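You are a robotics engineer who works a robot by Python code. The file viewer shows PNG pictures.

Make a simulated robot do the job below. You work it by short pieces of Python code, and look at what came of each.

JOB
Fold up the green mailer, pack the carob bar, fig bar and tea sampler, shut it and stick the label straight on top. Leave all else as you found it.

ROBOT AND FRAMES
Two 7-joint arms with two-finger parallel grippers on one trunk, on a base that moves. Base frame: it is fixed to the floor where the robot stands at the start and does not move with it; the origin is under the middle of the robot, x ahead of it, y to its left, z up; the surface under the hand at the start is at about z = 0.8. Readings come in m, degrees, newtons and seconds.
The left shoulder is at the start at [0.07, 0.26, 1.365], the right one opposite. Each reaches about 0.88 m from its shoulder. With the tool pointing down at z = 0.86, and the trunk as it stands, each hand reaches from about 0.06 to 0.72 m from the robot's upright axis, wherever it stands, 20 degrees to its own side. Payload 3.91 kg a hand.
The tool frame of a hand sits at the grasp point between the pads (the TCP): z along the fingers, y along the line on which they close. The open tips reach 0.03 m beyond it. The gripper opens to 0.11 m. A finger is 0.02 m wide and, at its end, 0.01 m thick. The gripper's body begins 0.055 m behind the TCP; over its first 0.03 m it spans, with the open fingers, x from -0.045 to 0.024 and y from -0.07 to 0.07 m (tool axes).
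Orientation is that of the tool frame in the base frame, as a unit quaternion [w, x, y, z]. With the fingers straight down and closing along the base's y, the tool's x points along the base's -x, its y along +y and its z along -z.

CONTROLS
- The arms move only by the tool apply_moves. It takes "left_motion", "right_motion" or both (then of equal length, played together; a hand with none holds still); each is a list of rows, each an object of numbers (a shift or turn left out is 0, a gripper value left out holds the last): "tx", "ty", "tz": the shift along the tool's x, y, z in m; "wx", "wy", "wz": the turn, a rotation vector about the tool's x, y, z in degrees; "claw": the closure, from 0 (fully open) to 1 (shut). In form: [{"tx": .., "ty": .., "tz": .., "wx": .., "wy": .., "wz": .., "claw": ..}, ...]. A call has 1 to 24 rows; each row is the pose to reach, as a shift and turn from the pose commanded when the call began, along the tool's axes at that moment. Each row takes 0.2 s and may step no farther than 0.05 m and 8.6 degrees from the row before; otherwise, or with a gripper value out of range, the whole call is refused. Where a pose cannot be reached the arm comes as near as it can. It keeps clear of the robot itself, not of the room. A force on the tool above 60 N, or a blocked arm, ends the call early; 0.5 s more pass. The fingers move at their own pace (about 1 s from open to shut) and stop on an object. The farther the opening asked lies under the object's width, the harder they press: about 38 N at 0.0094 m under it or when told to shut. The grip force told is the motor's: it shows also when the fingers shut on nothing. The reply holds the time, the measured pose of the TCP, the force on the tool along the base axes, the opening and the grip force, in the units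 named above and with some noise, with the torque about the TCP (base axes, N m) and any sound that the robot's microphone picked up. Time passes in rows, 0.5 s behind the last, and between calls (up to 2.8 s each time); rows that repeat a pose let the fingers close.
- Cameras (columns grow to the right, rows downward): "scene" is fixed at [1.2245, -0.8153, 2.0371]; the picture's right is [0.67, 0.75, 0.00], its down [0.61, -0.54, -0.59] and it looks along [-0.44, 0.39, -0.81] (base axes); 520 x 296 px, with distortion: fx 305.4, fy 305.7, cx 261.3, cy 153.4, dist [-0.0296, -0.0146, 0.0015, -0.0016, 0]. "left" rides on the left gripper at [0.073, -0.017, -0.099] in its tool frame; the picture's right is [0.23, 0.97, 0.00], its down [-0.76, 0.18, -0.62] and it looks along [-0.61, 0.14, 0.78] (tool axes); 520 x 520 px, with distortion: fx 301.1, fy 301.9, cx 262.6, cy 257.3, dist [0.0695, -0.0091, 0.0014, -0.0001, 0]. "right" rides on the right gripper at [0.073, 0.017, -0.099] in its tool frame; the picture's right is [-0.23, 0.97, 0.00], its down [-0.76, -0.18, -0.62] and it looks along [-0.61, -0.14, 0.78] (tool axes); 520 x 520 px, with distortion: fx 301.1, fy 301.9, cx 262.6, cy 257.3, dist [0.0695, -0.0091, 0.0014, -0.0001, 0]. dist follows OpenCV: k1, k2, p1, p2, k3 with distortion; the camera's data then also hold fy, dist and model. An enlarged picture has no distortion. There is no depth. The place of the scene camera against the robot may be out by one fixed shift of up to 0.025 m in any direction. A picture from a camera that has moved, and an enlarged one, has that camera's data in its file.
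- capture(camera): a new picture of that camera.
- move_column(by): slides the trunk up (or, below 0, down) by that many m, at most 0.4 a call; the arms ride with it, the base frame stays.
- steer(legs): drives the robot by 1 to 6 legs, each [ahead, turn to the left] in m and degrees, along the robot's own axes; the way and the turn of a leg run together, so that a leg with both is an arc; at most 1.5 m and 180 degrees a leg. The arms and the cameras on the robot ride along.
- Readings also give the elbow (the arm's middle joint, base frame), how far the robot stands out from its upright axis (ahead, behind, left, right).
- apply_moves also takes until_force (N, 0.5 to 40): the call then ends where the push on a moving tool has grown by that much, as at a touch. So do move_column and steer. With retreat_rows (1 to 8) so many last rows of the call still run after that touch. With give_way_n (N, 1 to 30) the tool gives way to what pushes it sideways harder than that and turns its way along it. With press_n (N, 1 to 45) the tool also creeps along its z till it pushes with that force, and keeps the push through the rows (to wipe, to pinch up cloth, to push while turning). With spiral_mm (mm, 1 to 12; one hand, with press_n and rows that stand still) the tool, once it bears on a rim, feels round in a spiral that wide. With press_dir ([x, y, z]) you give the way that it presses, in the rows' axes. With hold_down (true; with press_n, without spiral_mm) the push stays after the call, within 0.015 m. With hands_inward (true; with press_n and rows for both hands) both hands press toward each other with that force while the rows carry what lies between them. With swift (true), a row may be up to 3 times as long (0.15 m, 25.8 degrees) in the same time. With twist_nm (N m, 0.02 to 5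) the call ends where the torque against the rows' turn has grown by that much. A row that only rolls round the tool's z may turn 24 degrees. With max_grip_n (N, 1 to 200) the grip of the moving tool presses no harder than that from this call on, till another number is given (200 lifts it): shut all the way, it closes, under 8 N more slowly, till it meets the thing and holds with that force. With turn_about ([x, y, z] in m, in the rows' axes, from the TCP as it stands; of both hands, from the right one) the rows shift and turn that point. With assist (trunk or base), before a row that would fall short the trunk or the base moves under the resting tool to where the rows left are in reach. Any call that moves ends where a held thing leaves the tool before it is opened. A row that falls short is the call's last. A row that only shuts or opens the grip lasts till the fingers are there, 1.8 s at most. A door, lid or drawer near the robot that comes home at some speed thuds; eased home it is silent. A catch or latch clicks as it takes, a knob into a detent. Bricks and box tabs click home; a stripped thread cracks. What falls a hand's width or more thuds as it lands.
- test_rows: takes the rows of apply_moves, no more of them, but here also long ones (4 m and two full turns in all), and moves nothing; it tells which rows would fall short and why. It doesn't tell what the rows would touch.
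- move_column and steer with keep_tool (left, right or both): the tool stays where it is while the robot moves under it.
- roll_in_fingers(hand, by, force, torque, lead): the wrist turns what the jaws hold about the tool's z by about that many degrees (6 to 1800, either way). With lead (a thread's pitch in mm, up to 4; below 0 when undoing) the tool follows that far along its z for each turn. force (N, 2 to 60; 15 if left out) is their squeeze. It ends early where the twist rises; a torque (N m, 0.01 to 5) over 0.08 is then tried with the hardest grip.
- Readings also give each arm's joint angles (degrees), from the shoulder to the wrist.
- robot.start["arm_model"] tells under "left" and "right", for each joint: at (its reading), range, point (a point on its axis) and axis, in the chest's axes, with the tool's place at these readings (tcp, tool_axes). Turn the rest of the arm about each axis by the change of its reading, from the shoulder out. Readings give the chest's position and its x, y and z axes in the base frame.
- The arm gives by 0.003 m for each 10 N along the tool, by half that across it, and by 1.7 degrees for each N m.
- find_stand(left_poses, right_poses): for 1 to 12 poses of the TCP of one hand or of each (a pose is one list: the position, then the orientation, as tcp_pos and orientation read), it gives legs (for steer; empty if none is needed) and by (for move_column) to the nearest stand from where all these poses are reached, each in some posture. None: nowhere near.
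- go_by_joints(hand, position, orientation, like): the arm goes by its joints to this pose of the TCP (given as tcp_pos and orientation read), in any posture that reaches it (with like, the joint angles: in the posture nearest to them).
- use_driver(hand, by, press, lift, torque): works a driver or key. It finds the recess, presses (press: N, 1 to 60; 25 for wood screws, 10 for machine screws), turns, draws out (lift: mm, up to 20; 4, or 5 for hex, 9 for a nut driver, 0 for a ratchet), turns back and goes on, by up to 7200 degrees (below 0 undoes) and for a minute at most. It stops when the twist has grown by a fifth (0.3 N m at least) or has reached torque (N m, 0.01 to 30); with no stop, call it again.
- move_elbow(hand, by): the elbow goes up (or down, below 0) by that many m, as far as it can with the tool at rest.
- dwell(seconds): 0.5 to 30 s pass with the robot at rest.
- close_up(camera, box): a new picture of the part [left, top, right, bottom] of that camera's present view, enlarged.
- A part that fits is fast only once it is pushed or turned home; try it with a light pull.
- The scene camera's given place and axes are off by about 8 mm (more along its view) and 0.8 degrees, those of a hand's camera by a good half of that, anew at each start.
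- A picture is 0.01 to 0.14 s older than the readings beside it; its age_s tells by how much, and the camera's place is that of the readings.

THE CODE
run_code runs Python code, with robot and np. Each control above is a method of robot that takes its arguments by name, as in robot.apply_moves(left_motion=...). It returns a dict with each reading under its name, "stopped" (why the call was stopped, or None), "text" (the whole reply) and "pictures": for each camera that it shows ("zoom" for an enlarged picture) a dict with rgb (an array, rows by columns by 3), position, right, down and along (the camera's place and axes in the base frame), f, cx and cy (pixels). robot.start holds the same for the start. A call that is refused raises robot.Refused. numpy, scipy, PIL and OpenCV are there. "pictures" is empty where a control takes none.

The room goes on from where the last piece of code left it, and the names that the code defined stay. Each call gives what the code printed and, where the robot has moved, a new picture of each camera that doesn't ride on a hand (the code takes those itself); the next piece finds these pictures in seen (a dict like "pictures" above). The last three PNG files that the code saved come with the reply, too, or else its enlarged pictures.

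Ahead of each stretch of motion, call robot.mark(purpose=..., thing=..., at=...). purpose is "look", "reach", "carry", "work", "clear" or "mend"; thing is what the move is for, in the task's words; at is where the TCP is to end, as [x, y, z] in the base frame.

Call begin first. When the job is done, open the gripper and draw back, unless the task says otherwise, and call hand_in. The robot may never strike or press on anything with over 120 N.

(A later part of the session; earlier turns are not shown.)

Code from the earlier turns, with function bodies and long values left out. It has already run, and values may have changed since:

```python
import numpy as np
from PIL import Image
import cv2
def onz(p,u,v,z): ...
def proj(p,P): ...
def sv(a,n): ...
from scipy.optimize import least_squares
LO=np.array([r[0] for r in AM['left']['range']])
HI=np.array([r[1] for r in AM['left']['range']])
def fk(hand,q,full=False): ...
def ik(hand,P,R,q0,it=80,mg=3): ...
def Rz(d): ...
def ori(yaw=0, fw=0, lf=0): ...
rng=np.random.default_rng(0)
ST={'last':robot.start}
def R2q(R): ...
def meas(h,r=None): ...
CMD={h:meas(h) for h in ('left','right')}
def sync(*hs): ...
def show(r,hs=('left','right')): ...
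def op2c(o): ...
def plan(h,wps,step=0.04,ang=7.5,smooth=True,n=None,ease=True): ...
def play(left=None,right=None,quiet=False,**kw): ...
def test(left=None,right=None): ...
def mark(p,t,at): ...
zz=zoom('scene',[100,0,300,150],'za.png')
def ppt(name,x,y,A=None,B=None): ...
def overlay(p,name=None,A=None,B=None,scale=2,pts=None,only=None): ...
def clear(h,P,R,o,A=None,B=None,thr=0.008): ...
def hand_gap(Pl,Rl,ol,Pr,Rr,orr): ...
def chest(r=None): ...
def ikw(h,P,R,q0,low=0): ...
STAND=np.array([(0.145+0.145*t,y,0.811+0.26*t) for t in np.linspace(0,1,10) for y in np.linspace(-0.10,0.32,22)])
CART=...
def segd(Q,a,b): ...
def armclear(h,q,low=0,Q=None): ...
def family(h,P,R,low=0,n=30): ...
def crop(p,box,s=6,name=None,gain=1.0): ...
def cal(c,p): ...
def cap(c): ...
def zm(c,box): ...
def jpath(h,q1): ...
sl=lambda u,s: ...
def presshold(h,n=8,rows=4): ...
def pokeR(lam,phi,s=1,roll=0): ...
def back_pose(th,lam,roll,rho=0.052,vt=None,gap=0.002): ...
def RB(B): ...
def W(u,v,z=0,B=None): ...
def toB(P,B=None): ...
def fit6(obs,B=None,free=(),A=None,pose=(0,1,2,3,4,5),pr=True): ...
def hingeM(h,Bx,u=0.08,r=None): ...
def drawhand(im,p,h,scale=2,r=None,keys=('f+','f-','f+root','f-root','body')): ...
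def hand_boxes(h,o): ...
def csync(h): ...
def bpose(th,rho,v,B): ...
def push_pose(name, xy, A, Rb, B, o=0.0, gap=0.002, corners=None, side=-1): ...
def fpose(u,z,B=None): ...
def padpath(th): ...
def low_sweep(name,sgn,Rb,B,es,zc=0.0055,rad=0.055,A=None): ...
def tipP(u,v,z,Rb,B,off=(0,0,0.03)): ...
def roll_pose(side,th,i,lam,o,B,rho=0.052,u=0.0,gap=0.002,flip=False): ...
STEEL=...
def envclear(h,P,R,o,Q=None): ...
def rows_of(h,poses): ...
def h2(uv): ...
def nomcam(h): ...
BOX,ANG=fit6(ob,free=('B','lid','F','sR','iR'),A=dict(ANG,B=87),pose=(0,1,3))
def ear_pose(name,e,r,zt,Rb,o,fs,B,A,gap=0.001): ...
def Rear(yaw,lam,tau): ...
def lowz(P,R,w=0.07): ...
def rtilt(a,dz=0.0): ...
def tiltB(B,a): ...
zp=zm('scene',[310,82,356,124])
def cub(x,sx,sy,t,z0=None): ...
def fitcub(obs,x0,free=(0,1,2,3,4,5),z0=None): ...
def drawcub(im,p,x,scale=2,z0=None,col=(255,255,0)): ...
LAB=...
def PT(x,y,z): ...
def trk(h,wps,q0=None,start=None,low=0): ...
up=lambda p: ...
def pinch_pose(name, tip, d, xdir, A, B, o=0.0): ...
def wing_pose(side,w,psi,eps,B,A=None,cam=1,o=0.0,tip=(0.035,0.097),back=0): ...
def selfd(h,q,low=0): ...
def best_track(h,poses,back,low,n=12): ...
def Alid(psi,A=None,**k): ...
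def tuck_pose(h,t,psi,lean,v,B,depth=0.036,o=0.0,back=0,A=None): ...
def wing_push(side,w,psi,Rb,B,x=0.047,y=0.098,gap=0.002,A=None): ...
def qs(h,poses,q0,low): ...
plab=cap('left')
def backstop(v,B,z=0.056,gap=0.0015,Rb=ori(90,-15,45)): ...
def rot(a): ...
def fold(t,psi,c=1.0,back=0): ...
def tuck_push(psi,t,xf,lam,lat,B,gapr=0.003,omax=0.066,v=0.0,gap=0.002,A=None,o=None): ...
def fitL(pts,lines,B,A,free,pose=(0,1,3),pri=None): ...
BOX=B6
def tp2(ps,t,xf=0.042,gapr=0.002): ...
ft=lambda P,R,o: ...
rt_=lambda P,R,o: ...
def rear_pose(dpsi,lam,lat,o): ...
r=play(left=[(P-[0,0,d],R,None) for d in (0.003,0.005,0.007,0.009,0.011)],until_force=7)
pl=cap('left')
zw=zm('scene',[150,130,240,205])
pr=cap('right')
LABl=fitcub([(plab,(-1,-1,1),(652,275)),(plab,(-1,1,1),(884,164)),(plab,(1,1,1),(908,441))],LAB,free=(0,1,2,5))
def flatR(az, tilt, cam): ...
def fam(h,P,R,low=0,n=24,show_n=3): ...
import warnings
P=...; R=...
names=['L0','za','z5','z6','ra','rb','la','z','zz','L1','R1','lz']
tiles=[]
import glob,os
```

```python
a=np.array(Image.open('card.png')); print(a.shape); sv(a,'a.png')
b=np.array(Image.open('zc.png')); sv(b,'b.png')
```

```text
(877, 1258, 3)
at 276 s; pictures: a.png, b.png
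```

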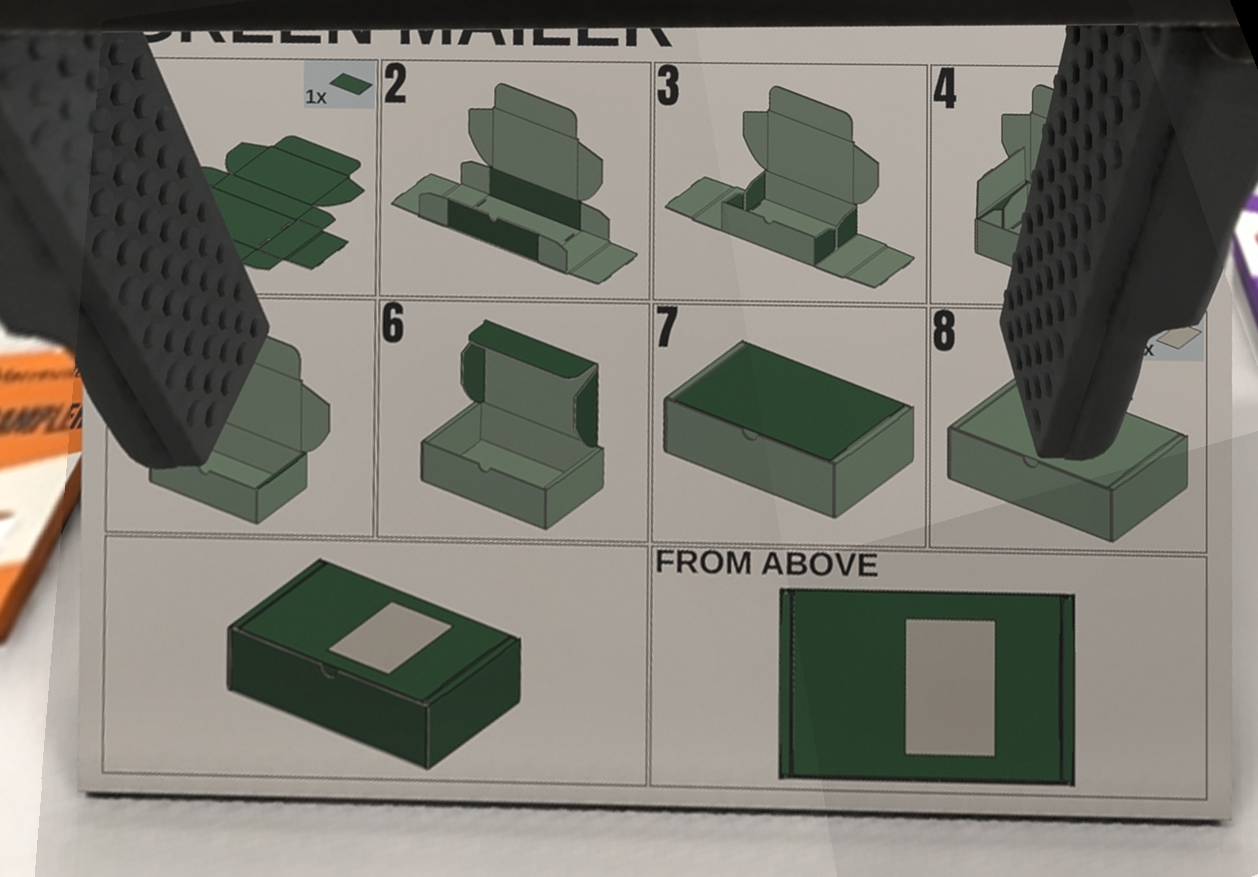

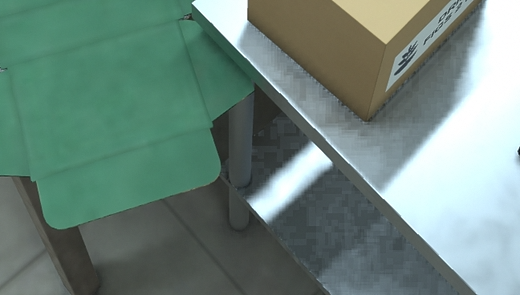

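```python
def famb(h,P,R,low=0,n=14):
    out=[]
    for k in range(n):
        q0=np.array([rng.uniform(10,130),rng.uniform(0,110),rng.uniform(-145,-70),rng.uniform(60,130),rng.uniform(-70,70),rng.uniform(-100,40),rng.uniform(-150,150)])
        q,e,el=ikw(h,P,R,q0,low)
        if e<1e-3 and q[2]<0: out.append((armclear(h,q,low),np.minimum(q-LO,HI-q)[:6].min(),q,el))
    out.sort(key=lambda x:-min(x[0],0.04)-0.002*min(x[1],20))
    return ['%.3f m%d %s e%s'%(c,m,np.round(q).astype(int).tolist(),np.round(el,2).tolist()) for c,m,q,el in out[:1]]
print(chest()[0],[l for l in ST['last']['text'].split('\n') if 'trunk' in l])
for az in (100,90,80,70,55):
    for low in (-0.09,0,0.08):
        R=flatR(az,5,1); P=PT(0.528,0.265,0.8735)-R[:,2]*0.03
        print('pick',az,low,famb('left',P,R,low))
for az in (-80,-90,-100,-110,-125):
    for low in (0,):
        R=RB(BOX)@flatR(az,14,1); P=W(0.045,0.0,0.09,BOX)-R[:,2]*0.03
        print('place',az,low,envclear('left',P,R,0.02,np.vstack([STEEL,CART])),famb('left',P,R,low))
```

```text
[ 0.0343 -0.2808  1.3295] ['trunk travel left (down, up): [-0.841, 0.099]']
pick 100 -0.09 ['0.047 m6 [16, 39, -42, 45, -27, -108, 76] e[0.38, 0.1, 1.13]']
pick 100 0 []
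pick 100 0.08 []
pick 90 -0.09 ['0.060 m9 [19, 38, -46, 40, -65, -105, 111] e[0.4, 0.08, 1.13]']
pick 90 0 []
pick 90 0.08 []
pick 80 -0.09 ['0.051 m8 [17, 40, -52, 47, -72, -106, 121] e[0.38, 0.1, 1.13]']
pick 80 0 []
pick 80 0.08 []
pick 70 -0.09 ['0.057 m10 [13, 51, -71, 68, -30, -105, 90] e[0.37, 0.16, 1.17]']
pick 70 0 []
pick 70 0.08 []
pick 55 -0.09 ['0.059 m12 [25, 54, -108, 75, -4, -102, 84] e[0.4, 0.16, 1.19]']
pick 55 0 ['0.071 m4 [42, 65, -127, 97, 9, -111, 75] e[0.43, 0.2, 1.18]']
pick 55 0.08 []
place -80 0 cam 73 ['0.075 m43 [47, 21, -84, 72, -10, 21, -45] e[0.49, -0.07, 1.08]']
place -90 0 cam 51 ['0.096 m40 [54, 17, -94, 63, -8, 35, -42] e[0.51, -0.11, 1.11]']
place -100 0 wrist 41 ['0.076 m34 [57, 11, -93, 49, -22, 50, -52] e[0.51, -0.15, 1.12]']
place -110 0 wrist 12 ['0.057 m22 [60, -1, -105, 25, -25, 72, -56] e[0.49, -0.22, 1.14]']
place -125 0 wrist -13 []
at 276 s; pictures: none, as the robot has not moved
```

```python
sync()
ANG.update(B=91,F=85.5,tuck=89); ANG['lid']=180-91-0
PL1=tipP(0.0,0.1205,0.092,ori(-90,0,0),BOX); 
wl=[(CMD['left'][0]+[0,0,0.024],RB(BOX)@ori(-90,4,-2),op2c(0.085)),(*tipP(-0.02,0.08,0.102,ori(-90,1,0),BOX),op2c(0.075)),(*PL1,op2c(0.07))]
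BR=dict(BOX,C=BOX['C']+np.array([-0.003,0.003,-0.002]))
PR1=tipP(0.0,-0.1205,0.092,ori(90,0,0),BR)
wr=[(CMD['right'][0]+RB(BR)@np.array([0.006,-0.012,0.03]),CMD['right'][1],1.0),(*tipP(0.075,-0.085,0.115,ori(90,-8,24),BR),op2c(0.03)),(*PR1,op2c(0.07))]
pa=plan('left',wl,step=0.02); pb=plan('right',wr,step=0.025)
print([c for x in pb for c in clear('right',x[0],x[1],0.11*(1-x[2]),ANG,BR,0.004)],min(hand_gap(a[0],a[1],0.085,b[0],b[1],0.05) for a,b in zip(pa,pb)))
rt=test(left=pa,right=pb); assert 'every row' in rt['text']
mark('reach','green mailer: side walls',PL1[0])
r=play(left=pa,right=pb)
pl=cap('left'); overlay(pl,'l.png',ANG,BOX,only=('lid','pL','pR','F','B'))
pr=cap('right'); overlay(pr,'r.png',ANG,BR,only=('lid','pL','pR','F','B'))
zw=zm('scene',[150,130,240,205]); sv(np.clip(up(zw)*1.3,0,255).astype(np.uint8),'s.png')
```

```text
[] 0.06499296441660152
TEST 10 rows: every row is in reach
  !! off by left [ 0.0015 -0.0004 -0.0041]
  !! off by right [-0.0014  0.0013 -0.0023]
t 278.9 stopped: None
  left [ 0.5157 -0.4248  0.9207] F [0.4, -0.2, -0.1] T [-0.01, -0.01, 0.0] open 0.0699 grip 0.0 q [  86    3 -117   86  -63   -1   83] elb [ 0.55 -0.22  1.3 ]
  right [ 0.4184 -0.6431  0.9205] F [0.1, 0.5, 0.6] T [-0.01, 0.02, 0.03] open 0.0698 grip 0.0 q [  87   23 -117   98  -62   -7   74] elb [ 0.28 -0.8   1.3 ]
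  >> left joints allow a turn about the tool's z of: [270.0, -90.0] | right joints allow a turn about the tool's z of: [100.0, -250.0]
at 279 s; pictures: scene, l.png, r.png, s.png
```

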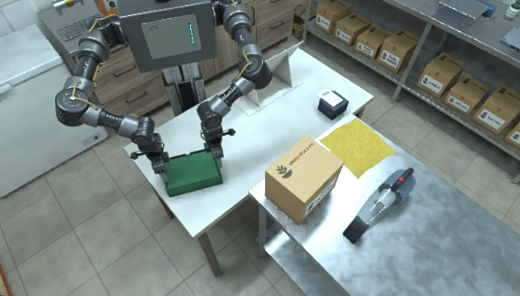

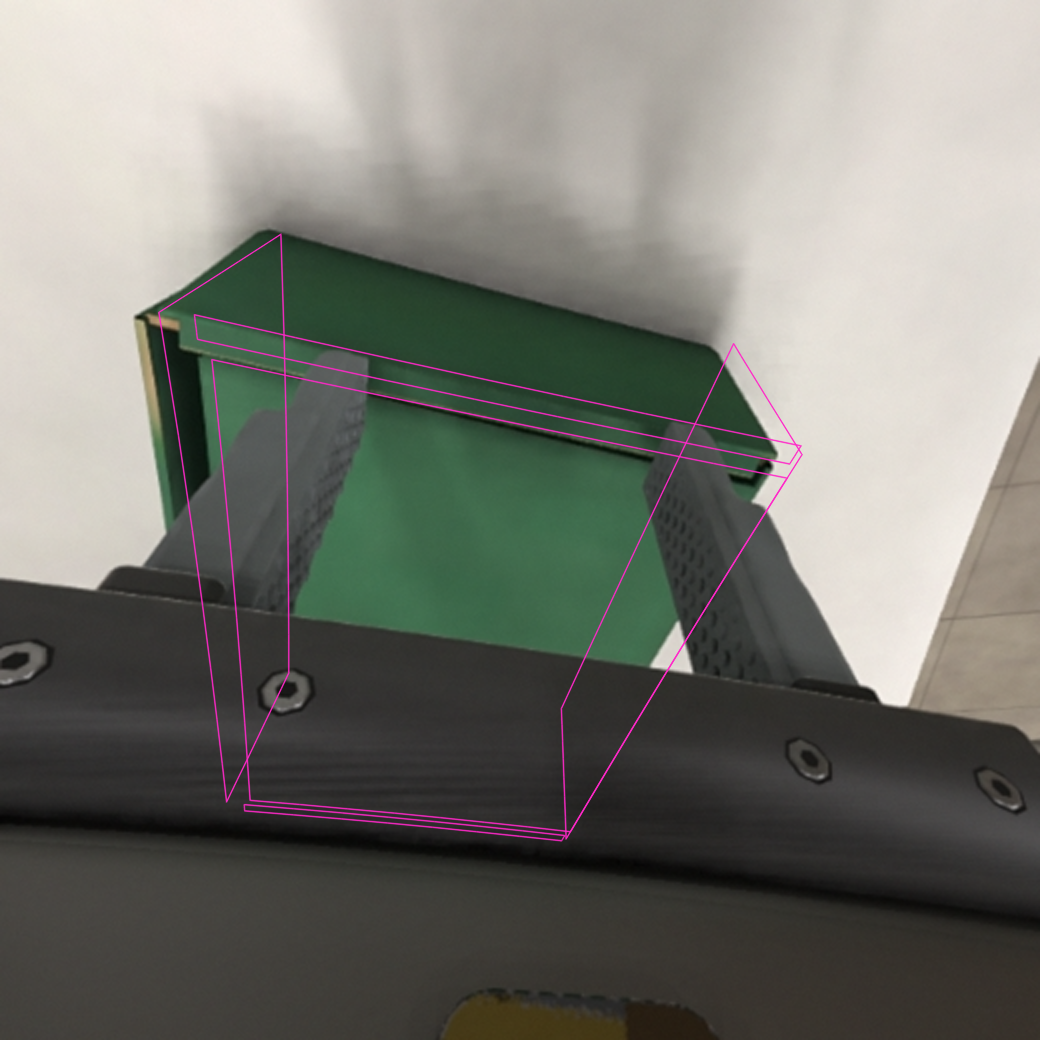

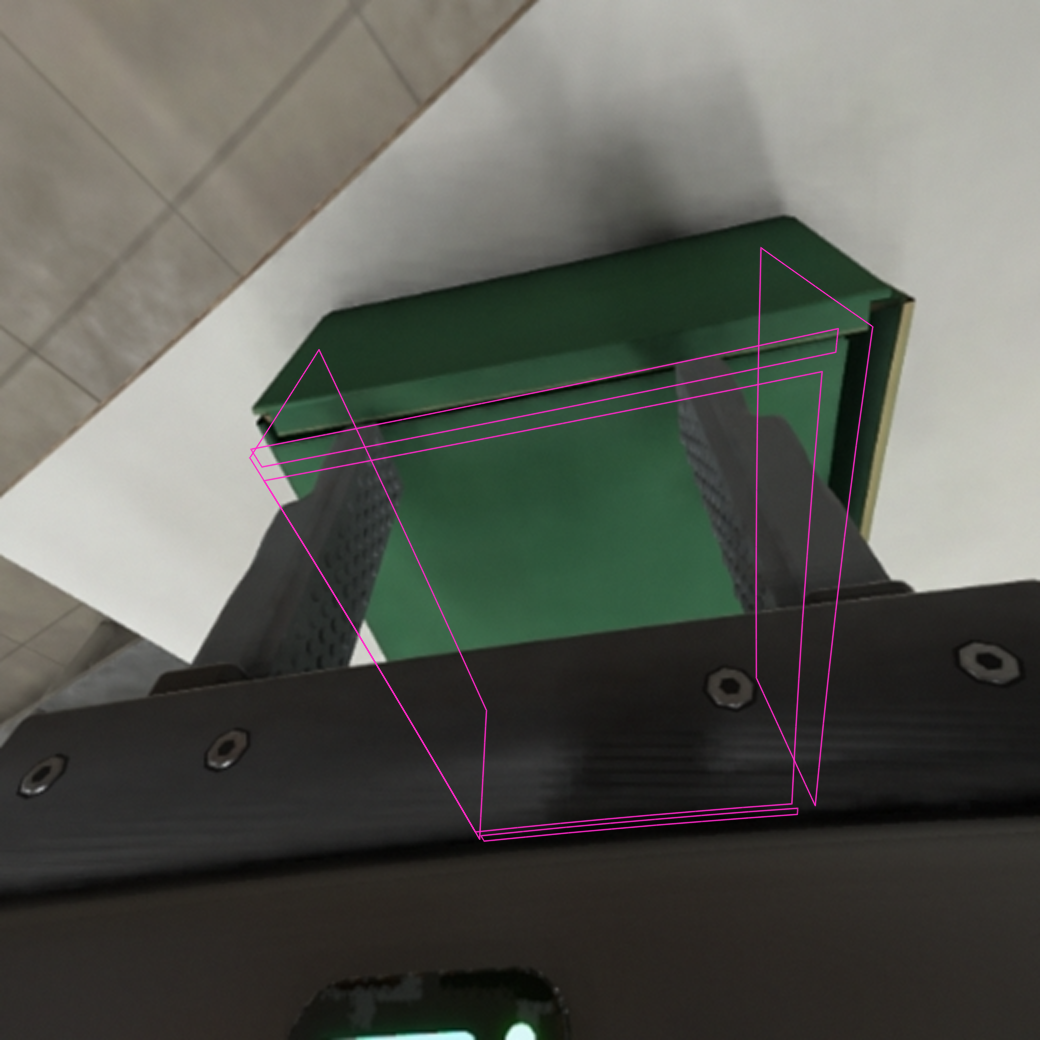

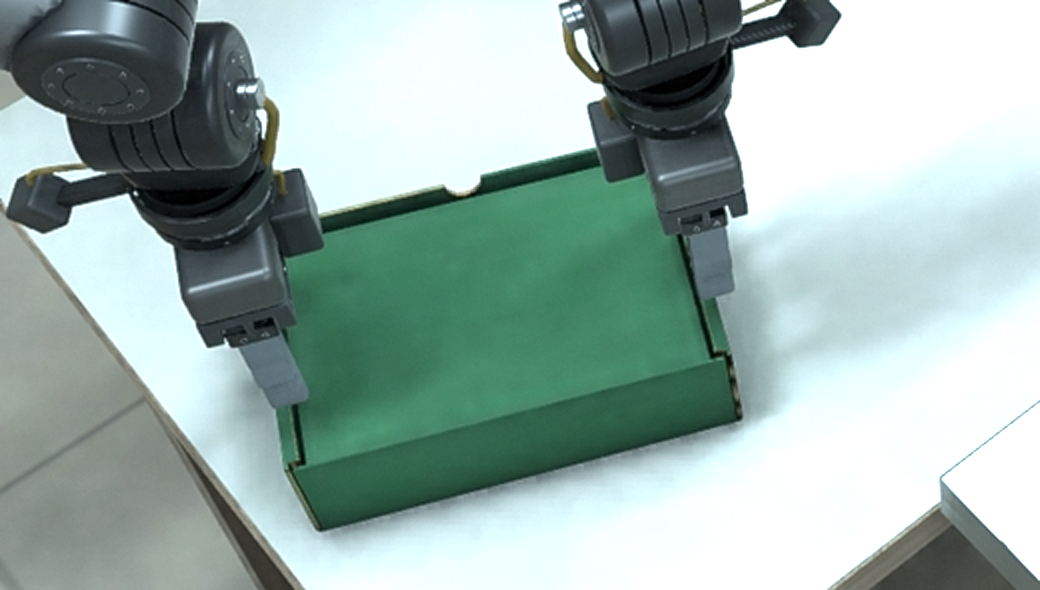

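```python
oL=[(pl,'sL',(0,0.081),h2((272,230))),(pl,'sL',(0,-0.081),h2((713,346))),(pl,'pL',(0.006,0.077),h2((181,345)))]
oR=[(pr,'sR',(0,-0.081),h2((790,215))),(pr,'sR',(0,0.081),h2((331,312))),(pr,'pR',(0.006,-0.077),h2((869,328))),(pr,'pR',(0.006,0.077),h2((280,433)))]
print([np.round(proj(p,ppt(n,*xy,B=BOX if p is pl else BR))[0]*2+.5) for p,n,xy,_ in oL+oR])
BOX=dict(BOX,C=W(-0.006,0.0,0,BOX)); BR=dict(BR,C=W(-0.006,-0.008,0,BR))
dn=lambda B,v,yaw,z:(*tipP(0,v,z,ori(yaw),B),None)
mark('work','green mailer: side tabs',dn(BOX,0.121,-90,0.074)[0])
zs_=(0.082,0.078,0.075,0.072,0.069)
r=play(left=[dn(BOX,0.121,-90,z) for z in zs_],right=[dn(BR,-0.121,90,z) for z in zs_],until_force=12)
print(toB(meas('left')[0],BOX),toB(meas('right')[0],BR))
```

```text
[array([277., 225.]), array([739., 337.]), array([197., 339.]), array([764., 239.]), array([313., 343.]), array([835., 352.]), array([261., 467.])]
t 280.9 stopped: stopped in row 5 (left hand): the force on the tool changed by as much as was asked; the commanded pose now lies on the row's line, as far along as the tool got
  left [ 0.5103 -0.4238  0.9078] F [0.1, -0.4, 1.2] T [-0.05, -0.08, -0.02] open 0.07 grip 0.4 q [  85    3 -117   85  -62   -3   83] elb [ 0.54 -0.22  1.28]
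  right [ 0.4113 -0.6485  0.9069] F [-0.4, 0.3, 3.5] T [0.04, 0.06, 0.03] open 0.0698 grip 0.6 q [  85   24 -118   98  -61   -8   73] elb [ 0.28 -0.8   1.29]
  >> left joints allow a turn about the tool's z of: [270.0, -100.0] | right joints allow a turn about the tool's z of: [100.0, -250.0] | stopped in row 5 (left hand): the force on the tool changed by as much as was asked; the commanded pose now lies on the row's line, as far along as the tool got
[0.0021 0.1196 0.105 ] [-0.0003 -0.1195  0.1061]
at 281 s; pictures: scene
```

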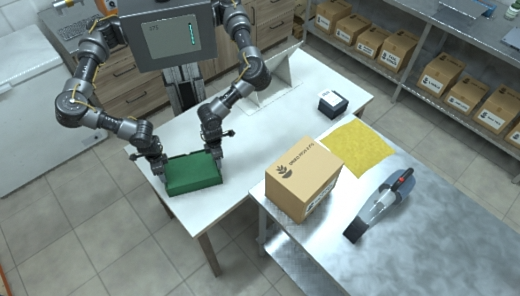

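```python
sync()
LB=LABl.copy(); LB[0]=0.574; LB[1]=0.2805; ZL=0.874
def lab_pt(x,y,z=0): return np.array([LB[0],LB[1],ZL+z])+Rz(LB[2])@np.array([x,y,0])
def pick_pose(az,tilt,back=0,dz=0,o=0.02):
    R=flatR(az+LB[2],tilt,-1); tip=lab_pt(-0.0572+0.0105,-0.038+0.024,dz); return tip-R[:,2]*(0.03+back),R,op2c(o)
def fulltrack(h,path,q0,low,pr=4):
    q=np.array(q0,float); worst=0; clr=1
    for i,x in enumerate(path):
        q,e,el=ikw(h,x[0],x[1],q,low); worst=max(worst,e); c=armclear(h,q,low); clr=min(clr,c)
        if pr and (i%pr==0 or i==len(path)-1): print('   ',np.round(x[0],2),np.round(q).astype(int),'e %.3f'%e,np.round(el,2),'%.3f'%c)
    print('  worst %.3f clr %.3f'%(worst,clr)); return q
def downR(az,tilt): return flatR(az,tilt,-1)
for low in (-0.09,):
  for az in (85,70):
    save=CMD['left']; CMD['left']=(save[0]+[0,0,-low],save[1])
    w=[(PT(0.53,-0.25,1.0),downR(125,88),None),(PT(0.53,-0.02,0.97),downR(az+5,62),None),(PT(0.525,0.11,0.91),downR(az,28),None),pick_pose(az,6,0.05),pick_pose(az,6)]
    p=plan('left',w); CMD['left']=save
    print('low',low,'az',az,len(p)); qp=fulltrack('left',p,ST['last']['left_joint angles'],low,3)
```

```text
low -0.09 az 85 20
    [ 0.51 -0.4   1.  ] [  86    6 -118   89  -61   -3   78] e 0.000 [ 0.55 -0.2   1.38] 0.213
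    [ 0.53 -0.28  1.  ] [  89   21 -125  104  -56   -7   54] e 0.000 [ 0.58 -0.1   1.4 ] 0.197
    [ 0.53 -0.16  0.99] [  92   29 -135  110  -59   -7   32] e 0.000 [ 0.58 -0.04  1.41] 0.191
    [ 0.53 -0.04  0.97] [  90   33 -144  110  -64  -13   12] e 0.000 [ 0.57 -0.01  1.4 ] 0.189
    [0.53 0.05 0.94] [  77   31 -144   97  -78  -18    8] e 0.000 [ 0.56 -0.02  1.32] 0.179
    [0.52 0.13 0.9 ] [  60   29 -144   71  -81  -22   -3] e 0.036 [ 0.52 -0.02  1.23] 0.148
    [0.52 0.22 0.88] [  39   22 -144   29  -81  -22  -20] e 0.038 [ 0.44 -0.03  1.13] 0.090
    [0.52 0.24 0.88] [  39   19 -144   30  -81   -5  -12] e 0.013 [ 0.43 -0.05  1.12] 0.083
  worst 0.130 clr 0.083
low -0.09 az 70 22
    [ 0.51 -0.4   1.  ] [  86    6 -118   89  -61   -3   78] e 0.000 [ 0.55 -0.2   1.38] 0.213
    [ 0.53 -0.28  1.  ] [  89   21 -125  104  -57   -7   54] e 0.000 [ 0.58 -0.1   1.4 ] 0.197
    [ 0.53 -0.18  1.  ] [  92   28 -133  110  -58   -9   33] e 0.000 [ 0.58 -0.05  1.41] 0.195
    [ 0.53 -0.09  0.98] [  92   30 -142  113  -61  -14   14] e 0.000 [ 0.58 -0.04  1.41] 0.191
    [ 0.53 -0.    0.97] [  85   34 -144  112  -71  -26    1] e 0.000 [ 0.57 -0.01  1.37] 0.171
    [0.53 0.08 0.92] [  70   32 -144   95  -81  -34    0] e 0.021 [ 0.55 -0.01  1.28] 0.172
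    [0.51 0.16 0.89] [  55   20 -144   71  -81  -25   10] e 0.056 [ 0.5  -0.07  1.19] 0.149
    [0.52 0.24 0.88] [  41   22 -144   47  -81  -24    0] e 0.023 [ 0.45 -0.04  1.14] 0.100
  worst 0.060 clr 0.100
at 281 s; pictures: none, as the robot has not moved
```

```python
for low in (-0.09,0):
    P,R,_=pick_pose(85,6); print('low',low); family('left',P,R,low,40)
pl7=lambda P,R:[float(x) for x in np.r_[P,R2q(R)]]
for h,az,cam in (('left',85,-1),('left',60,-1),('left',-45,1),('right',85,1),('right',60,1)):
    R=flatR(az,6,cam); y=0.2805-np.sign(az)*0.016; P=PT(0.528,y,ZL)-R[:,2]*0.03
    r_=robot.find_stand(**{h+'_poses':[pl7(P-R[:,2]*0.06,R),pl7(P,R)]}); print(h,az,r_['text'])
```

```text
low -0.09
    [ 14   5  38  44  70  10 118] [ 0.32 -0.06  1.06] clr -0.032
    [20 -3 70 57 44 28 94] [ 0.33 -0.11  1.07] clr -0.020
    [28 -6 94 63 17 35 73] [ 0.36 -0.14  1.09] clr 0.018
    [ 13  33 -76  35  81 -96 169] [0.35 0.07 1.1 ] clr 0.003
    [ 36  -5 117  63 -11  35  52] [ 0.39 -0.15  1.11] clr 0.053
    [ 41   1 138  59 -38  31  32] [ 0.42 -0.13  1.12] clr 0.077
    [  11   46  -53   61  -30 -106  -97] [0.36 0.14 1.15] clr 0.044
    [  13   47  -73   62   21 -106 -135] [0.36 0.15 1.15] clr 0.047
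low 0
    [ 5  3 30 76 76 -4 97] [ 0.27 -0.06  0.96] clr -0.058
    [14 -7 54 82 54 10 85] [ 0.29 -0.13  0.97] clr -0.047
    [ 25 -13  78  85  31  18  72] [ 0.33 -0.18  1.  ] clr -0.011
    [ 38 -13 103  87   5  21  58] [ 0.39 -0.2   1.03] clr 0.028
    [ 51  -6 130  86 -25  19  41] [ 0.45 -0.19  1.08] clr 0.067
left 85 legs: []
by: 0.0
left 60 legs: []
by: 0.0
left -45 legs: [[0.0, -45.0], [-0.1061, 0.0], [0.0, 45.0]]
by: -0.2
right 85 legs: [[0.0, -45.0], [-0.1061, 0.0], [0.0, 105.0]]
by: -0.2
right 60 legs: [[0.0, -76.0], [-0.3092, 0.0], [0.0, 91.0]]
by: -0.1
at 281 s; pictures: scene
```

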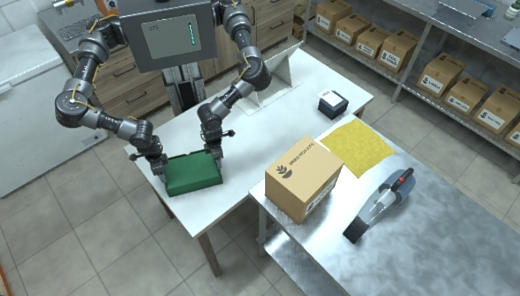

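```python
def ikb(h,P,R,q0,base,cz):
    Rc=Rz(base[2]); c=np.array([base[0],base[1],cz]); q,e=ik(h,Rc.T@(P-c),Rc.T@R,q0); pts=fk(h,q,True)[2]@Rc.T+c
    Q=np.vstack([STAND,CART]); clr=min(segd(Q,pts[1],pts[3])-0.062,segd(Q,pts[3],pts[4])-0.055,segd(Q,pts[4],pts[6])-0.05)
    return q,e,pts,clr
def famr(h,P,R,base,cz,n=8):
    out=[]
    for k in range(n):
        q0=np.array([rng.uniform(20,100),rng.uniform(0,60),rng.uniform(-140,-60),rng.uniform(30,110),rng.uniform(-50,50),rng.uniform(-50,50),rng.uniform(-100,100)])
        q,e,pts,clr=ikb(h,P,R,q0,base,cz)
        if e<1e-3 and q[2]<0: out.append((np.minimum(q-LO,HI-q)[:6].min(),q,pts[3],clr))
    out.sort(key=lambda x:-x[0]); return ['m%d %s e%s c%.2f'%(m,np.round(q).astype(int).tolist(),np.round(el,2).tolist(),c) for m,q,el,c in out[:1]]
for base in ((0.034,-0.28,35),(0.034,-0.28,50),(0.0,-0.2,35),(0.0,-0.2,50)):
  for cz in (1.33,1.2):
    for az in (85,60):
        R=flatR(az,6,1); P=PT(0.528,0.265,ZL)-R[:,2]*0.03
        print(base,cz,az,famr('right',P,R,base,cz))
zc_=zm('scene',[140,50,240,130]); sv(np.clip(up(zc_)*1.4,0,255).astype(np.uint8),'a.png')
```

```text
(0.034, -0.28, 35) 1.33 85 []
(0.034, -0.28, 35) 1.33 60 []
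(0.034, -0.28, 35) 1.2 85 ['m22 [56, 0, -87, 53, 13, 0, 152] e[0.48, -0.25, 0.99] c0.15']
(0.034, -0.28, 35) 1.2 60 ['m13 [46, -9, -78, 53, 31, -23, 134] e[0.41, -0.22, 0.95] c0.12']
(0.034, -0.28, 50) 1.33 85 ['m31 [42, 8, -79, 42, 24, 12, 147] e[0.46, -0.21, 1.05] c0.14']
(0.034, -0.28, 50) 1.33 60 ['m21 [40, -2, -85, 38, 44, -15, 148] e[0.4, -0.18, 1.04] c0.08']
(0.034, -0.28, 50) 1.2 85 ['m43 [46, 21, -71, 75, 12, -10, 141] e[0.53, -0.26, 0.95] c0.13']
(0.034, -0.28, 50) 1.2 60 ['m30 [38, 7, -65, 75, 38, -29, 120] e[0.45, -0.22, 0.91] c0.14']
(0.0, -0.2, 35) 1.33 85 ['m22 [44, 0, -80, 33, 16, 23, 144] e[0.41, -0.19, 1.06] c0.09']
(0.0, -0.2, 35) 1.33 60 ['m16 [38, -6, -80, 38, 35, -3, 140] e[0.36, -0.18, 1.04] c0.05']
(0.0, -0.2, 35) 1.2 85 ['m37 [55, 14, -87, 70, 14, -2, 151] e[0.49, -0.25, 0.99] c0.15']
(0.0, -0.2, 35) 1.2 60 ['m28 [44, 6, -79, 74, 32, -28, 131] e[0.43, -0.22, 0.93] c0.13']
(0.0, -0.2, 50) 1.33 85 ['m45 [38, 23, -79, 60, 25, 9, 146] e[0.48, -0.22, 1.05] c0.14']
(0.0, -0.2, 50) 1.33 60 ['m36 [33, 14, -79, 61, 46, -16, 138] e[0.43, -0.19, 1.02] c0.09']
(0.0, -0.2, 50) 1.2 85 ['m56 [41, 33, -70, 88, 13, -10, 142] e[0.53, -0.26, 0.96] c0.13']
(0.0, -0.2, 50) 1.2 60 ['m39 [28, 17, -55, 91, 34, -29, 114] e[0.43, -0.23, 0.88] c0.12']
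at 281 s; pictures: a.png
```

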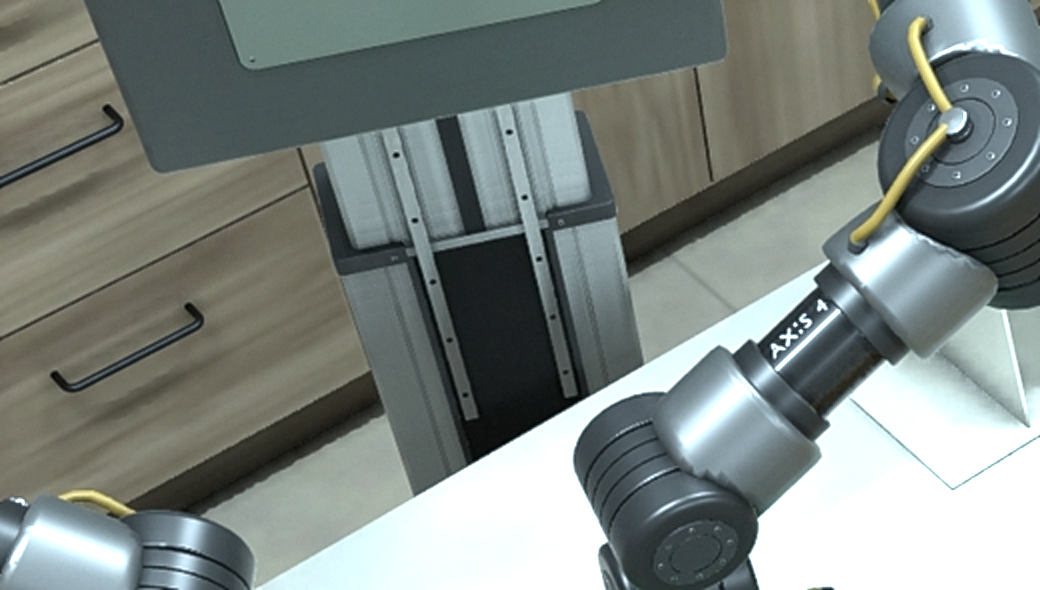

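```python
c0,Rc0=chest()
def sym(uvR,uvL,x0):
    f=lambda x:np.r_[proj(zc_,np.array([c0[0],c0[1],0])+Rc0@[x[0],-x[1],x[2]])[0]-h2(uvR),proj(zc_,np.array([c0[0],c0[1],0])+Rc0@[x[0],x[1],x[2]])[0]-h2(uvL)]
    s=least_squares(f,x0); print(np.round(s.x,3),np.round(s.fun,1)); return s.x
col=sym((338,260),(613,205),[-0.1,0.1,0.9]); ch=sym((153,172),(728,60),[0.1,0.17,1.2])
print(c0)
for hd_ in (-23,0,25,47): print(hd_,[np.round((c0+Rz(hd_)@[col[0],s*col[1],0])[:2],3) for s in (1,-1)],[np.round((c0+Rz(hd_)@[ch[0],s*ch[1],0])[:2],3) for s in (1,-1)])
print(ST['last']['text'])
```

```text
[-1.187  0.189 -0.03 ] [ 0.1  0.7 -0.1 -0.7]
[-0.616  0.288  0.592] [ 0.2  0.8 -0.2 -0.8]
[ 0.0338 -0.2789  1.3329]
-23 [array([-0.985,  0.359]), array([-1.133,  0.011])] [array([-0.421,  0.227]), array([-0.646, -0.303])]
0 [array([-1.153, -0.09 ]), array([-1.153, -0.468])] [array([-0.582,  0.009]), array([-0.582, -0.567])]
25 [array([-1.122, -0.609]), array([-0.962, -0.952])] [array([-0.646, -0.278]), array([-0.403, -0.8  ])]
47 [array([-0.914, -1.018]), array([-0.638, -1.276])] [array([-0.597, -0.533]), array([-0.176, -0.926])]
clock: 280.9
left_tcp_pos: [0.5103, -0.4238, 0.9078]
left_orientation: [0.001, 0.832, 0.555, -0.005]
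left_contact_force: [0.1, -0.4, 1.2]
left_torque: [-0.05, -0.08, -0.02]
left_opening: 0.07
left_finger_force: 0.4
left_joint angles: [84.7, 3.3, -117.1, 85.2, -61.9, -2.9, 82.7]
left_elbow: [0.5439, -0.2186, 1.284]
right_tcp_pos: [0.4113, -0.6485, 0.9069]
right_orientation: [0.002, -0.554, 0.832, 0.0]
right_contact_force: [-0.4, 0.3, 3.5]
right_torque: [0.04, 0.06, 0.03]
right_opening: 0.0698
right_finger_force: 0.6
right_joint angles: [85.3, 23.9, -117.7, 97.5, -60.9, -8.0, 72.6]
right_elbow: [0.2772, -0.8016, 1.2918]
left joints allow a turn about the tool's z of: [270.0, -100.0]
right joints allow a turn about the tool's z of: [100.0, -250.0]
trunk travel left (down, up): [-0.843, 0.097]
robot x, y, heading: [0.0338, -0.2797, -22.8]
stands out: [0.555, 0.284, 0.331, 0.465]
chest position: [0.0338, -0.2789, 1.3329]
chest axes: [[0.9225, -0.386, 0.0003], [0.386, 0.9225, 0.0001], [-0.0003, 0.0, 1.0]]
stopped in row 5 (left hand): the force on the tool changed by as much as was asked; the commanded pose now lies on the row's line, as far along as the tool got
at 281 s; pictures: none, as the robot has not moved
```

```python
s0=robot.start['pictures']['scene']
crop(s0,[170,0,310,110],7,'a.png',1.4)
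sv(np.clip(up(zz)*1.4,0,255).astype(np.uint8),'b.png')
print({k:robot.start[k] for k in robot.start if k not in ('pictures','arm_model','text')})
```

```text
{'stopped': None, 'clock': 0.0, 'left_tcp_pos': [0.4561, -0.0345, 1.0486], 'left_orientation': [0.001, 0.0, 1.0, 0.0], 'left_contact_force': [-0.8, 0.1, 0.5], 'left_torque': [0.01, -0.01, 0.0], 'left_opening': 0.1099, 'left_finger_force': 0.1, 'left_joint angles': [106.6, -11.7, -125.7, 94.7, -49.9, 13.3, -164.1], 'left_elbow': [0.4254, 0.1595, 1.4547], 'right_tcp_pos': [0.3351, -0.495, 0.9713], 'right_orientation': [0.0, 0.0, 1.0, 0.0], 'right_contact_force': [-0.4, 0.4, 0.1], 'right_torque': [-0.01, -0.02, -0.04], 'right_opening': 0.1098, 'right_finger_force': 0.1, 'right_joint angles': [-61.0, 114.6, 13.9, 118.1, -40.4, -9.9, 129.9], 'right_elbow': [0.2258, -0.5986, 1.4147], 'trunk travel left (down, up)': [-0.875, 0.065], 'robot x, y, heading': [-0.0012, 0.0007, -0.0], 'stands out': [0.503, 0.284, 0.327, 0.683], 'chest position': [0.0005, -0.0003, 1.3644], 'chest axes': [[1.0, 0.0, -0.0002], [0.0, 1.0, 0.0003], [0.0002, -0.0003, 1.0]]}
at 281 s; pictures: a.png, b.png
```

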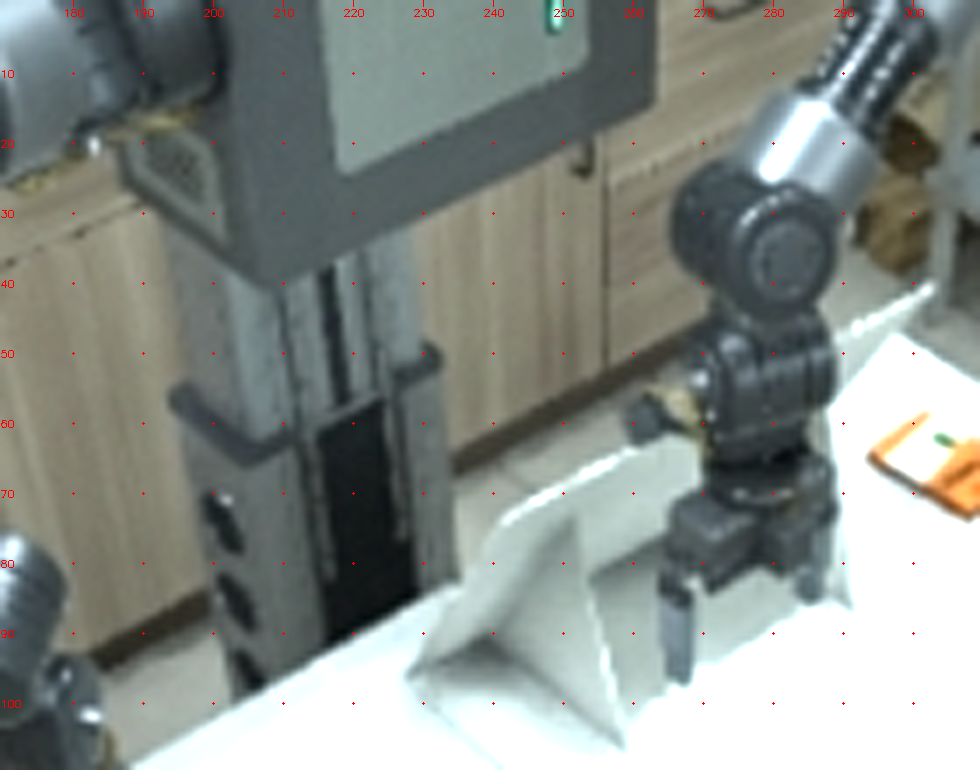

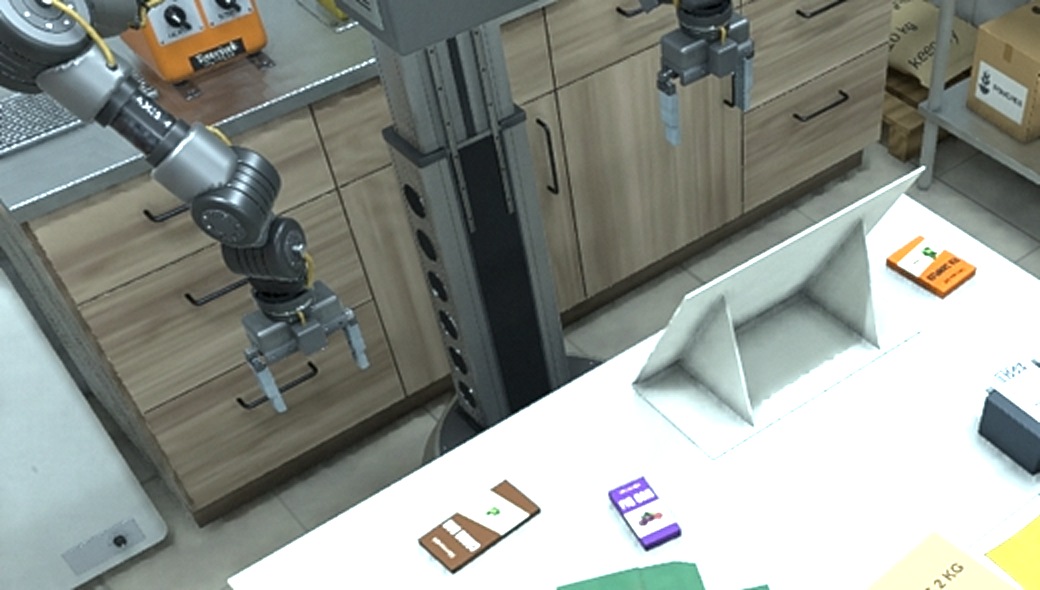

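```python
def sym2(a,b,x0,dz):
    def f(x):
        o=[]
        for s,uv in ((-1,a[0]),(1,a[1])): o+=list((proj(s0,np.array([x[0],s*x[1],x[2]+dz]))[0]-np.array(uv))*4)
        for s,uv in ((-1,b[0]),(1,b[1])): o+=list(proj(zc_,np.array([c0[0],c0[1],0])+Rc0@[x[0],s*x[1],x[2]])[0]-h2(uv))
        return o
    s=least_squares(f,x0); print(np.round(s.x,3),np.round(s.fun,1)); return s.x
for dz in (0,0.016): col=sym2(((204.5,62.5),(232.5,50.5)),((338,260),(613,205)),[-0.1,0.1,0.9],dz)
ch=sym2(((207,40.5),(263.5,14.5)),((153,172),(728,60)),[0.1,0.17,1.2],0.0315)
for hd_ in (-23,0,25,47): print(hd_,[np.round((c0+Rz(hd_)@[col[0],s*col[1],0])[:2],3) for s in (1,-1)],[np.round((c0+Rz(hd_)@[ch[0],s*ch[1],0])[:2],3) for s in (1,-1)])
```

```text
[-0.058  0.101  0.916] [ 3.9 11.5  1.9  2.3  1.  -7.6 -1.5 -8.3]
[-0.061  0.101  0.905] [ 2.   7.5  0.6 -1.8  2.3 -3.3 -0.6 -4.1]
[0.135 0.174 1.165] [ 4.2  9.   1.7  5.1 -0.3 -7.4 -0.1 -8.7]
-23 [array([ 0.017, -0.162]), array([-0.062, -0.348])] [array([ 0.227, -0.171]), array([ 0.09 , -0.492])]
0 [array([-0.027, -0.178]), array([-0.027, -0.38 ])] [array([ 0.169, -0.104]), array([ 0.169, -0.453])]
25 [array([-0.064, -0.213]), array([ 0.021, -0.396])] [array([ 0.083, -0.064]), array([ 0.23, -0.38])]
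47 [array([-0.082, -0.254]), array([ 0.066, -0.393])] [array([-0.001, -0.061]), array([ 0.254, -0.299])]
at 281 s; pictures: none, as the robot has not moved
```

```python
print('bar',[np.round(onz(plab,*h2(uv),0.872),4) for uv in ((640,343),(925,220),(648,360),(931,240))],[np.round(onz(zp,*h2(uv),0.872),4) for uv in ((327,228),(506,114),(343,240))])
def arc(base,d,a):
    x,y,h=base
    for t in np.arange(50): hh=np.radians(h+a*(t+.5)/50); x+=d/50*np.cos(hh); y+=d/50*np.sin(hh)
    return x,y,h+a
b0=(0.0338,-0.2797,-22.8); LEG=[-0.05,78]; b1=arc(b0,*LEG); print(b1,'column x',max((np.array(b1[:2])+ (Rz(b1[2])@[-0.06,-0.10,0])[:2])[0],0))
def tonow(w,b=b1):
    M=Rz(b0[2]-b[2]); return (np.array([b0[0],b0[1],0])+M@(w[0]-np.array([b[0],b[1],0])),M@w[1])+tuple(w[2:])
def rf(x,y,z,b=b0): return np.array([b[0],b[1],z])+Rz(b[2])@np.array([x,y,0])
CARRY=(rf(0.50,-0.27,0.985),flatR(b0[2]+22,38,-1),op2c(0.03))
wR=[(CMD['right'][0]+[0,0,0.035],CMD['right'][1],None),CARRY]
pR=plan('right',wR)
q=fulltrack('right',pR,ST['last']['right_joint angles'],0,4)
save=CMD['right']; CMD['right']=CARRY[:2]
wp=[tonow(x) for x in (pick_pose(85,14,0.11,0.0),pick_pose(85,7,0.055),pick_pose(85,6))]; p2=plan('right',wp); CMD['right']=save
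print('carry at new stand',tonow(CARRY,b0)[0], rf(0.5,-0.27,0.985,b1))
q=fulltrack('right',p2,q,0,2); print('stand clr',ikb('right',*pick_pose(85,6)[:2],q,b1,1.333)[3])
test(right=pR+p2)
PARK=(rf(0.50,0.20,1.19),RB(BOX)@ori(-90,32,-18),1.0)
pL=plan('left',[(CMD['left'][0]+[0,0,0.06],CMD['left'][1],None),PARK]); ql=fulltrack('left',pL,ST['last']['left_joint angles'],0,4); test(left=pL)
for hd_ in np.linspace(0,1,7):
    b=arc(b0,LEG[0]*hd_,LEG[1]*hd_); M=Rz(b[2]-b0[2]); mv=lambda w:(np.array([b[0],b[1],0])+M@(w[0]-np.array([b0[0],b0[1],0])),M@w[1])
    OB=np.vstack([STAND,CART,STEEL]); print(round(b[2]),'L',envclear('left',*mv(PARK),0,OB),'%.3f'%ikb('left',*mv(PARK),ql,b,1.333)[3],'R',envclear('right',*mv(CARRY),0.03,OB),np.round(mv(CARRY)[0],2))
```

```text
bar [array([0.5401, 0.2315, 0.872 ]), array([0.5439, 0.3312, 0.872 ]), array([0.5483, 0.232 , 0.872 ]), array([0.5517, 0.3326, 0.872 ])] [array([0.5373, 0.2317, 0.872 ]), array([0.5401, 0.332 , 0.872 ]), array([0.5458, 0.2316, 0.872 ])]
(np.float64(-0.010593288929894855), np.float64(-0.29259744269279414), 55.2) column x 0.03727881792240966
    [ 0.41 -0.65  0.93] [  88   25 -117  100  -63   -6   74] e 0.000 [ 0.27 -0.81  1.31] 0.370
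    [ 0.41 -0.66  0.97] [  90   36 -117  120  -54  -34   67] e 0.000 [ 0.22 -0.85  1.32] 0.430
    [ 0.39 -0.72  0.98] [  71   60 -113  126    0  -47   -1] e 0.000 [ 0.06 -0.91  1.25] 0.497
    [ 0.39 -0.72  0.98] [  69   62 -113  125    7  -44   -9] e 0.000 [ 0.04 -0.91  1.25] 0.505
  worst 0.000 clr 0.370
carry at new stand [ 0.3901 -0.7224  0.985 ] [ 0.4965 -0.0361  0.985 ]
    [ 0.41 -0.72  0.98] [  66   59 -112  121   12  -42  -13] e 0.000 [ 0.06 -0.91  1.23] 0.487
    [ 0.48 -0.71  0.94] [  59   49 -111  105   26  -31  -20] e 0.000 [ 0.1  -0.88  1.19] 0.429
    [ 0.54 -0.7   0.91] [  54   38 -109   84   35  -18  -20] e 0.000 [ 0.15 -0.84  1.14] 0.374
    [ 0.61 -0.7   0.88] [  48   23 -105   54   41   -3  -13] e 0.000 [ 0.19 -0.76  1.09] 0.323
    [ 0.66 -0.69  0.88] [  47   10 -100   29   38    8   -7] e 0.000 [ 0.24 -0.69  1.07] 0.289
  worst 0.000 clr 0.289
stand clr 0.09618935756976113
TEST 19 rows: every row is in reach
    [ 0.51 -0.42  0.93] [  87    4 -116   87  -64   -1   84] e 0.000 [ 0.55 -0.21  1.3 ] 0.191
    [ 0.52 -0.4   1.06] [ 101   16 -108  113  -66  -10   96] e 0.000 [ 0.57 -0.14  1.39] 0.211
    [ 0.57 -0.3   1.18] [ 112   41 -103  133  -64  -18   91] e 0.000 [0.55 0.03 1.44] 0.215
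    [ 0.57 -0.29  1.19] [ 113   45 -102  134  -63  -18   89] e 0.000 [0.54 0.06 1.44] 0.215
  worst 0.000 clr 0.191
TEST 10 rows: every row is in reach
-23 L f+ 200 0.215 R f- 419 [ 0.39 -0.72  0.98]
-10 L f+ 216 0.235 R f- 296 [ 0.47 -0.63  0.98]
3 L body 189 0.218 R f- 194 [ 0.53 -0.52  0.98]
16 L body 142 0.186 R f+ 147 [ 0.56 -0.4   0.98]
29 L f- 104 0.179 R f+ 143 [ 0.57 -0.27  0.98]
42 L f- 102 0.216 R f+ 165 [ 0.55 -0.15  0.98]
55 L f+ 184 0.289 R wrist 147 [ 0.5  -0.04  0.98]
at 281 s; pictures: scene
```

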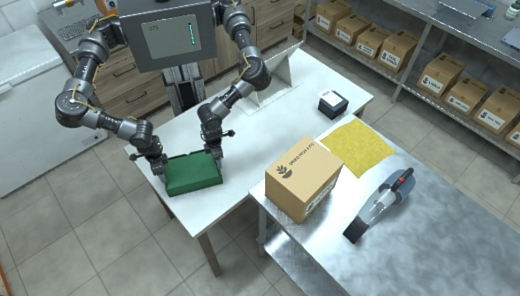

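```python
ps=cap('scene'); sv(up(ps) if not isinstance(up(ps),dict) else up(ps)['rgb'],'scene_now.png')
uv=proj(ps,lab_pt(0,0))[0]; print(uv)
z=zm('scene',[uv[0]-40,uv[1]-30,uv[0]+40,uv[1]+30]); sv(z['rgb'],'lab_zoom.png')
uv=proj(ps,W(0,0,0.07))[0]; print(uv)
z2=zm('scene',[uv[0]-50,uv[1]-40,uv[0]+50,uv[1]+40]); sv(z2['rgb'],'box_zoom.png')
```

```text
[330.5615  97.2284]
[191.28   167.5352]
at 281 s; pictures: scene_now.png, lab_zoom.png, box_zoom.png
```

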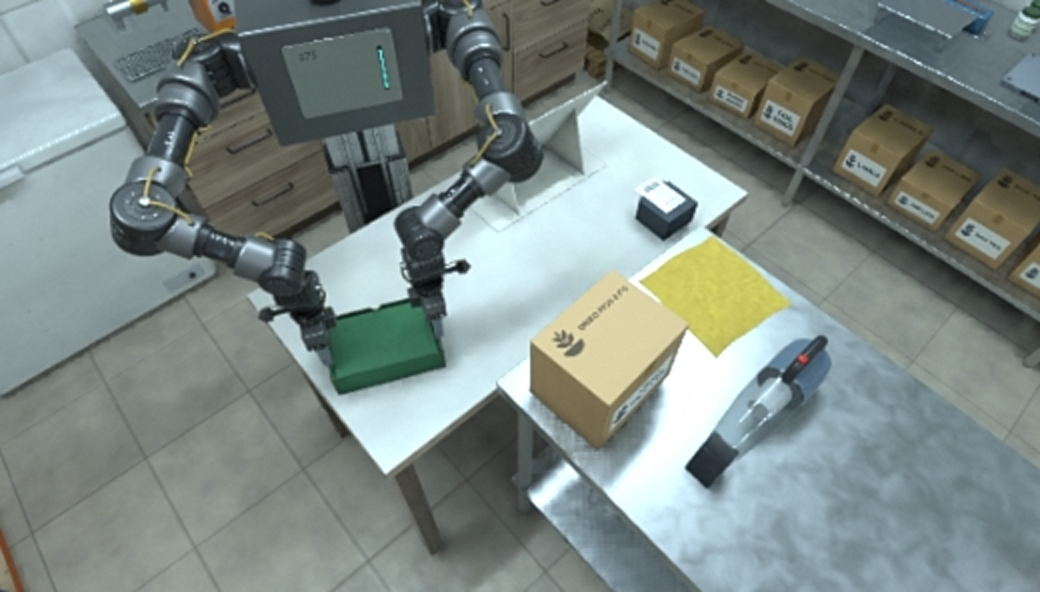

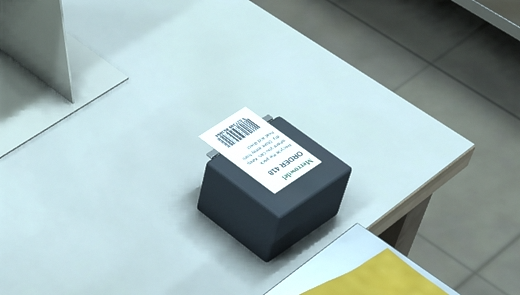

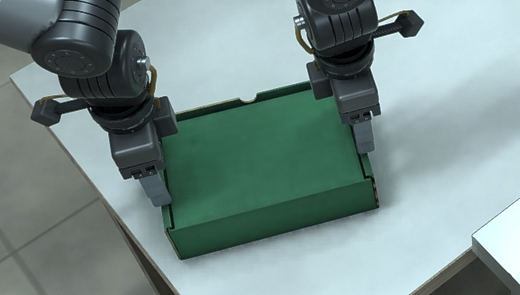

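```python
for a,b in zip(pL,pR): print(np.round(a[0],3),np.round(a[1][:,2],2),round(a[2],2),'|',np.round(b[0],3),np.round(b[1][:,2],2),round(b[2],2))
print(CMD['left'][0],CMD['right'][0],meas('left')[0],meas('right')[0])
r=test(left=pL,right=pR)
for a in [(85,14,0.11),(85,7,0.055),(85,6,0)]:
    print(pick_pose(*a)[0], pick_pose(*a)[1][:,2])
```

```text
[ 0.51  -0.424  0.93 ] [-0.01 -0.01 -1.  ] 0.36 | [ 0.411 -0.648  0.933] [ 0.  0. -1.] 0.36
[ 0.51  -0.424  0.966] [-0.01 -0.01 -1.  ] 0.36 | [ 0.411 -0.649  0.949] [ 0.08 -0.01 -1.  ] 0.39
[ 0.511 -0.421  1.   ] [ 0.04 -0.07 -1.  ] 0.45 | [ 0.41  -0.652  0.959] [ 0.19 -0.03 -0.98] 0.44
[ 0.515 -0.413  1.032] [ 0.1  -0.14 -0.99] 0.53 | [ 0.409 -0.657  0.967] [ 0.3  -0.04 -0.95] 0.48
[ 0.521 -0.4    1.064] [ 0.15 -0.2  -0.97] 0.62 | [ 0.407 -0.665  0.973] [ 0.4  -0.05 -0.91] 0.53
[ 0.53  -0.382  1.095] [ 0.21 -0.27 -0.94] 0.71 | [ 0.404 -0.674  0.978] [ 0.5  -0.05 -0.86] 0.57
[ 0.54  -0.359  1.125] [ 0.26 -0.33 -0.91] 0.79 | [ 0.401 -0.686  0.982] [ 0.6  -0.04 -0.8 ] 0.62
[ 0.552 -0.332  1.153] [ 0.31 -0.39 -0.87] 0.88 | [ 0.397 -0.7    0.984] [ 0.68 -0.03 -0.73] 0.66
[ 0.566 -0.302  1.18 ] [ 0.35 -0.45 -0.82] 0.97 | [ 0.392 -0.716  0.985] [ 0.76 -0.02 -0.65] 0.71
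[ 0.572 -0.289  1.19 ] [ 0.37 -0.47 -0.8 ] 1.0 | [ 0.39  -0.722  0.985] [ 0.79 -0.01 -0.62] 0.73
[ 0.5103 -0.4238  0.9078] [ 0.4113 -0.6485  0.9069] [ 0.5103 -0.4238  0.9078] [ 0.4113 -0.6485  0.9069]
TEST 10 rows: every row is in reach
[0.5124 0.1324 0.9079] [ 0.1042  0.9647 -0.2419]
[0.518  0.1836 0.8844] [ 0.1066  0.9868 -0.1219]
[0.5238 0.2378 0.8771] [ 0.1068  0.9888 -0.1045]
at 281 s; pictures: scene
```

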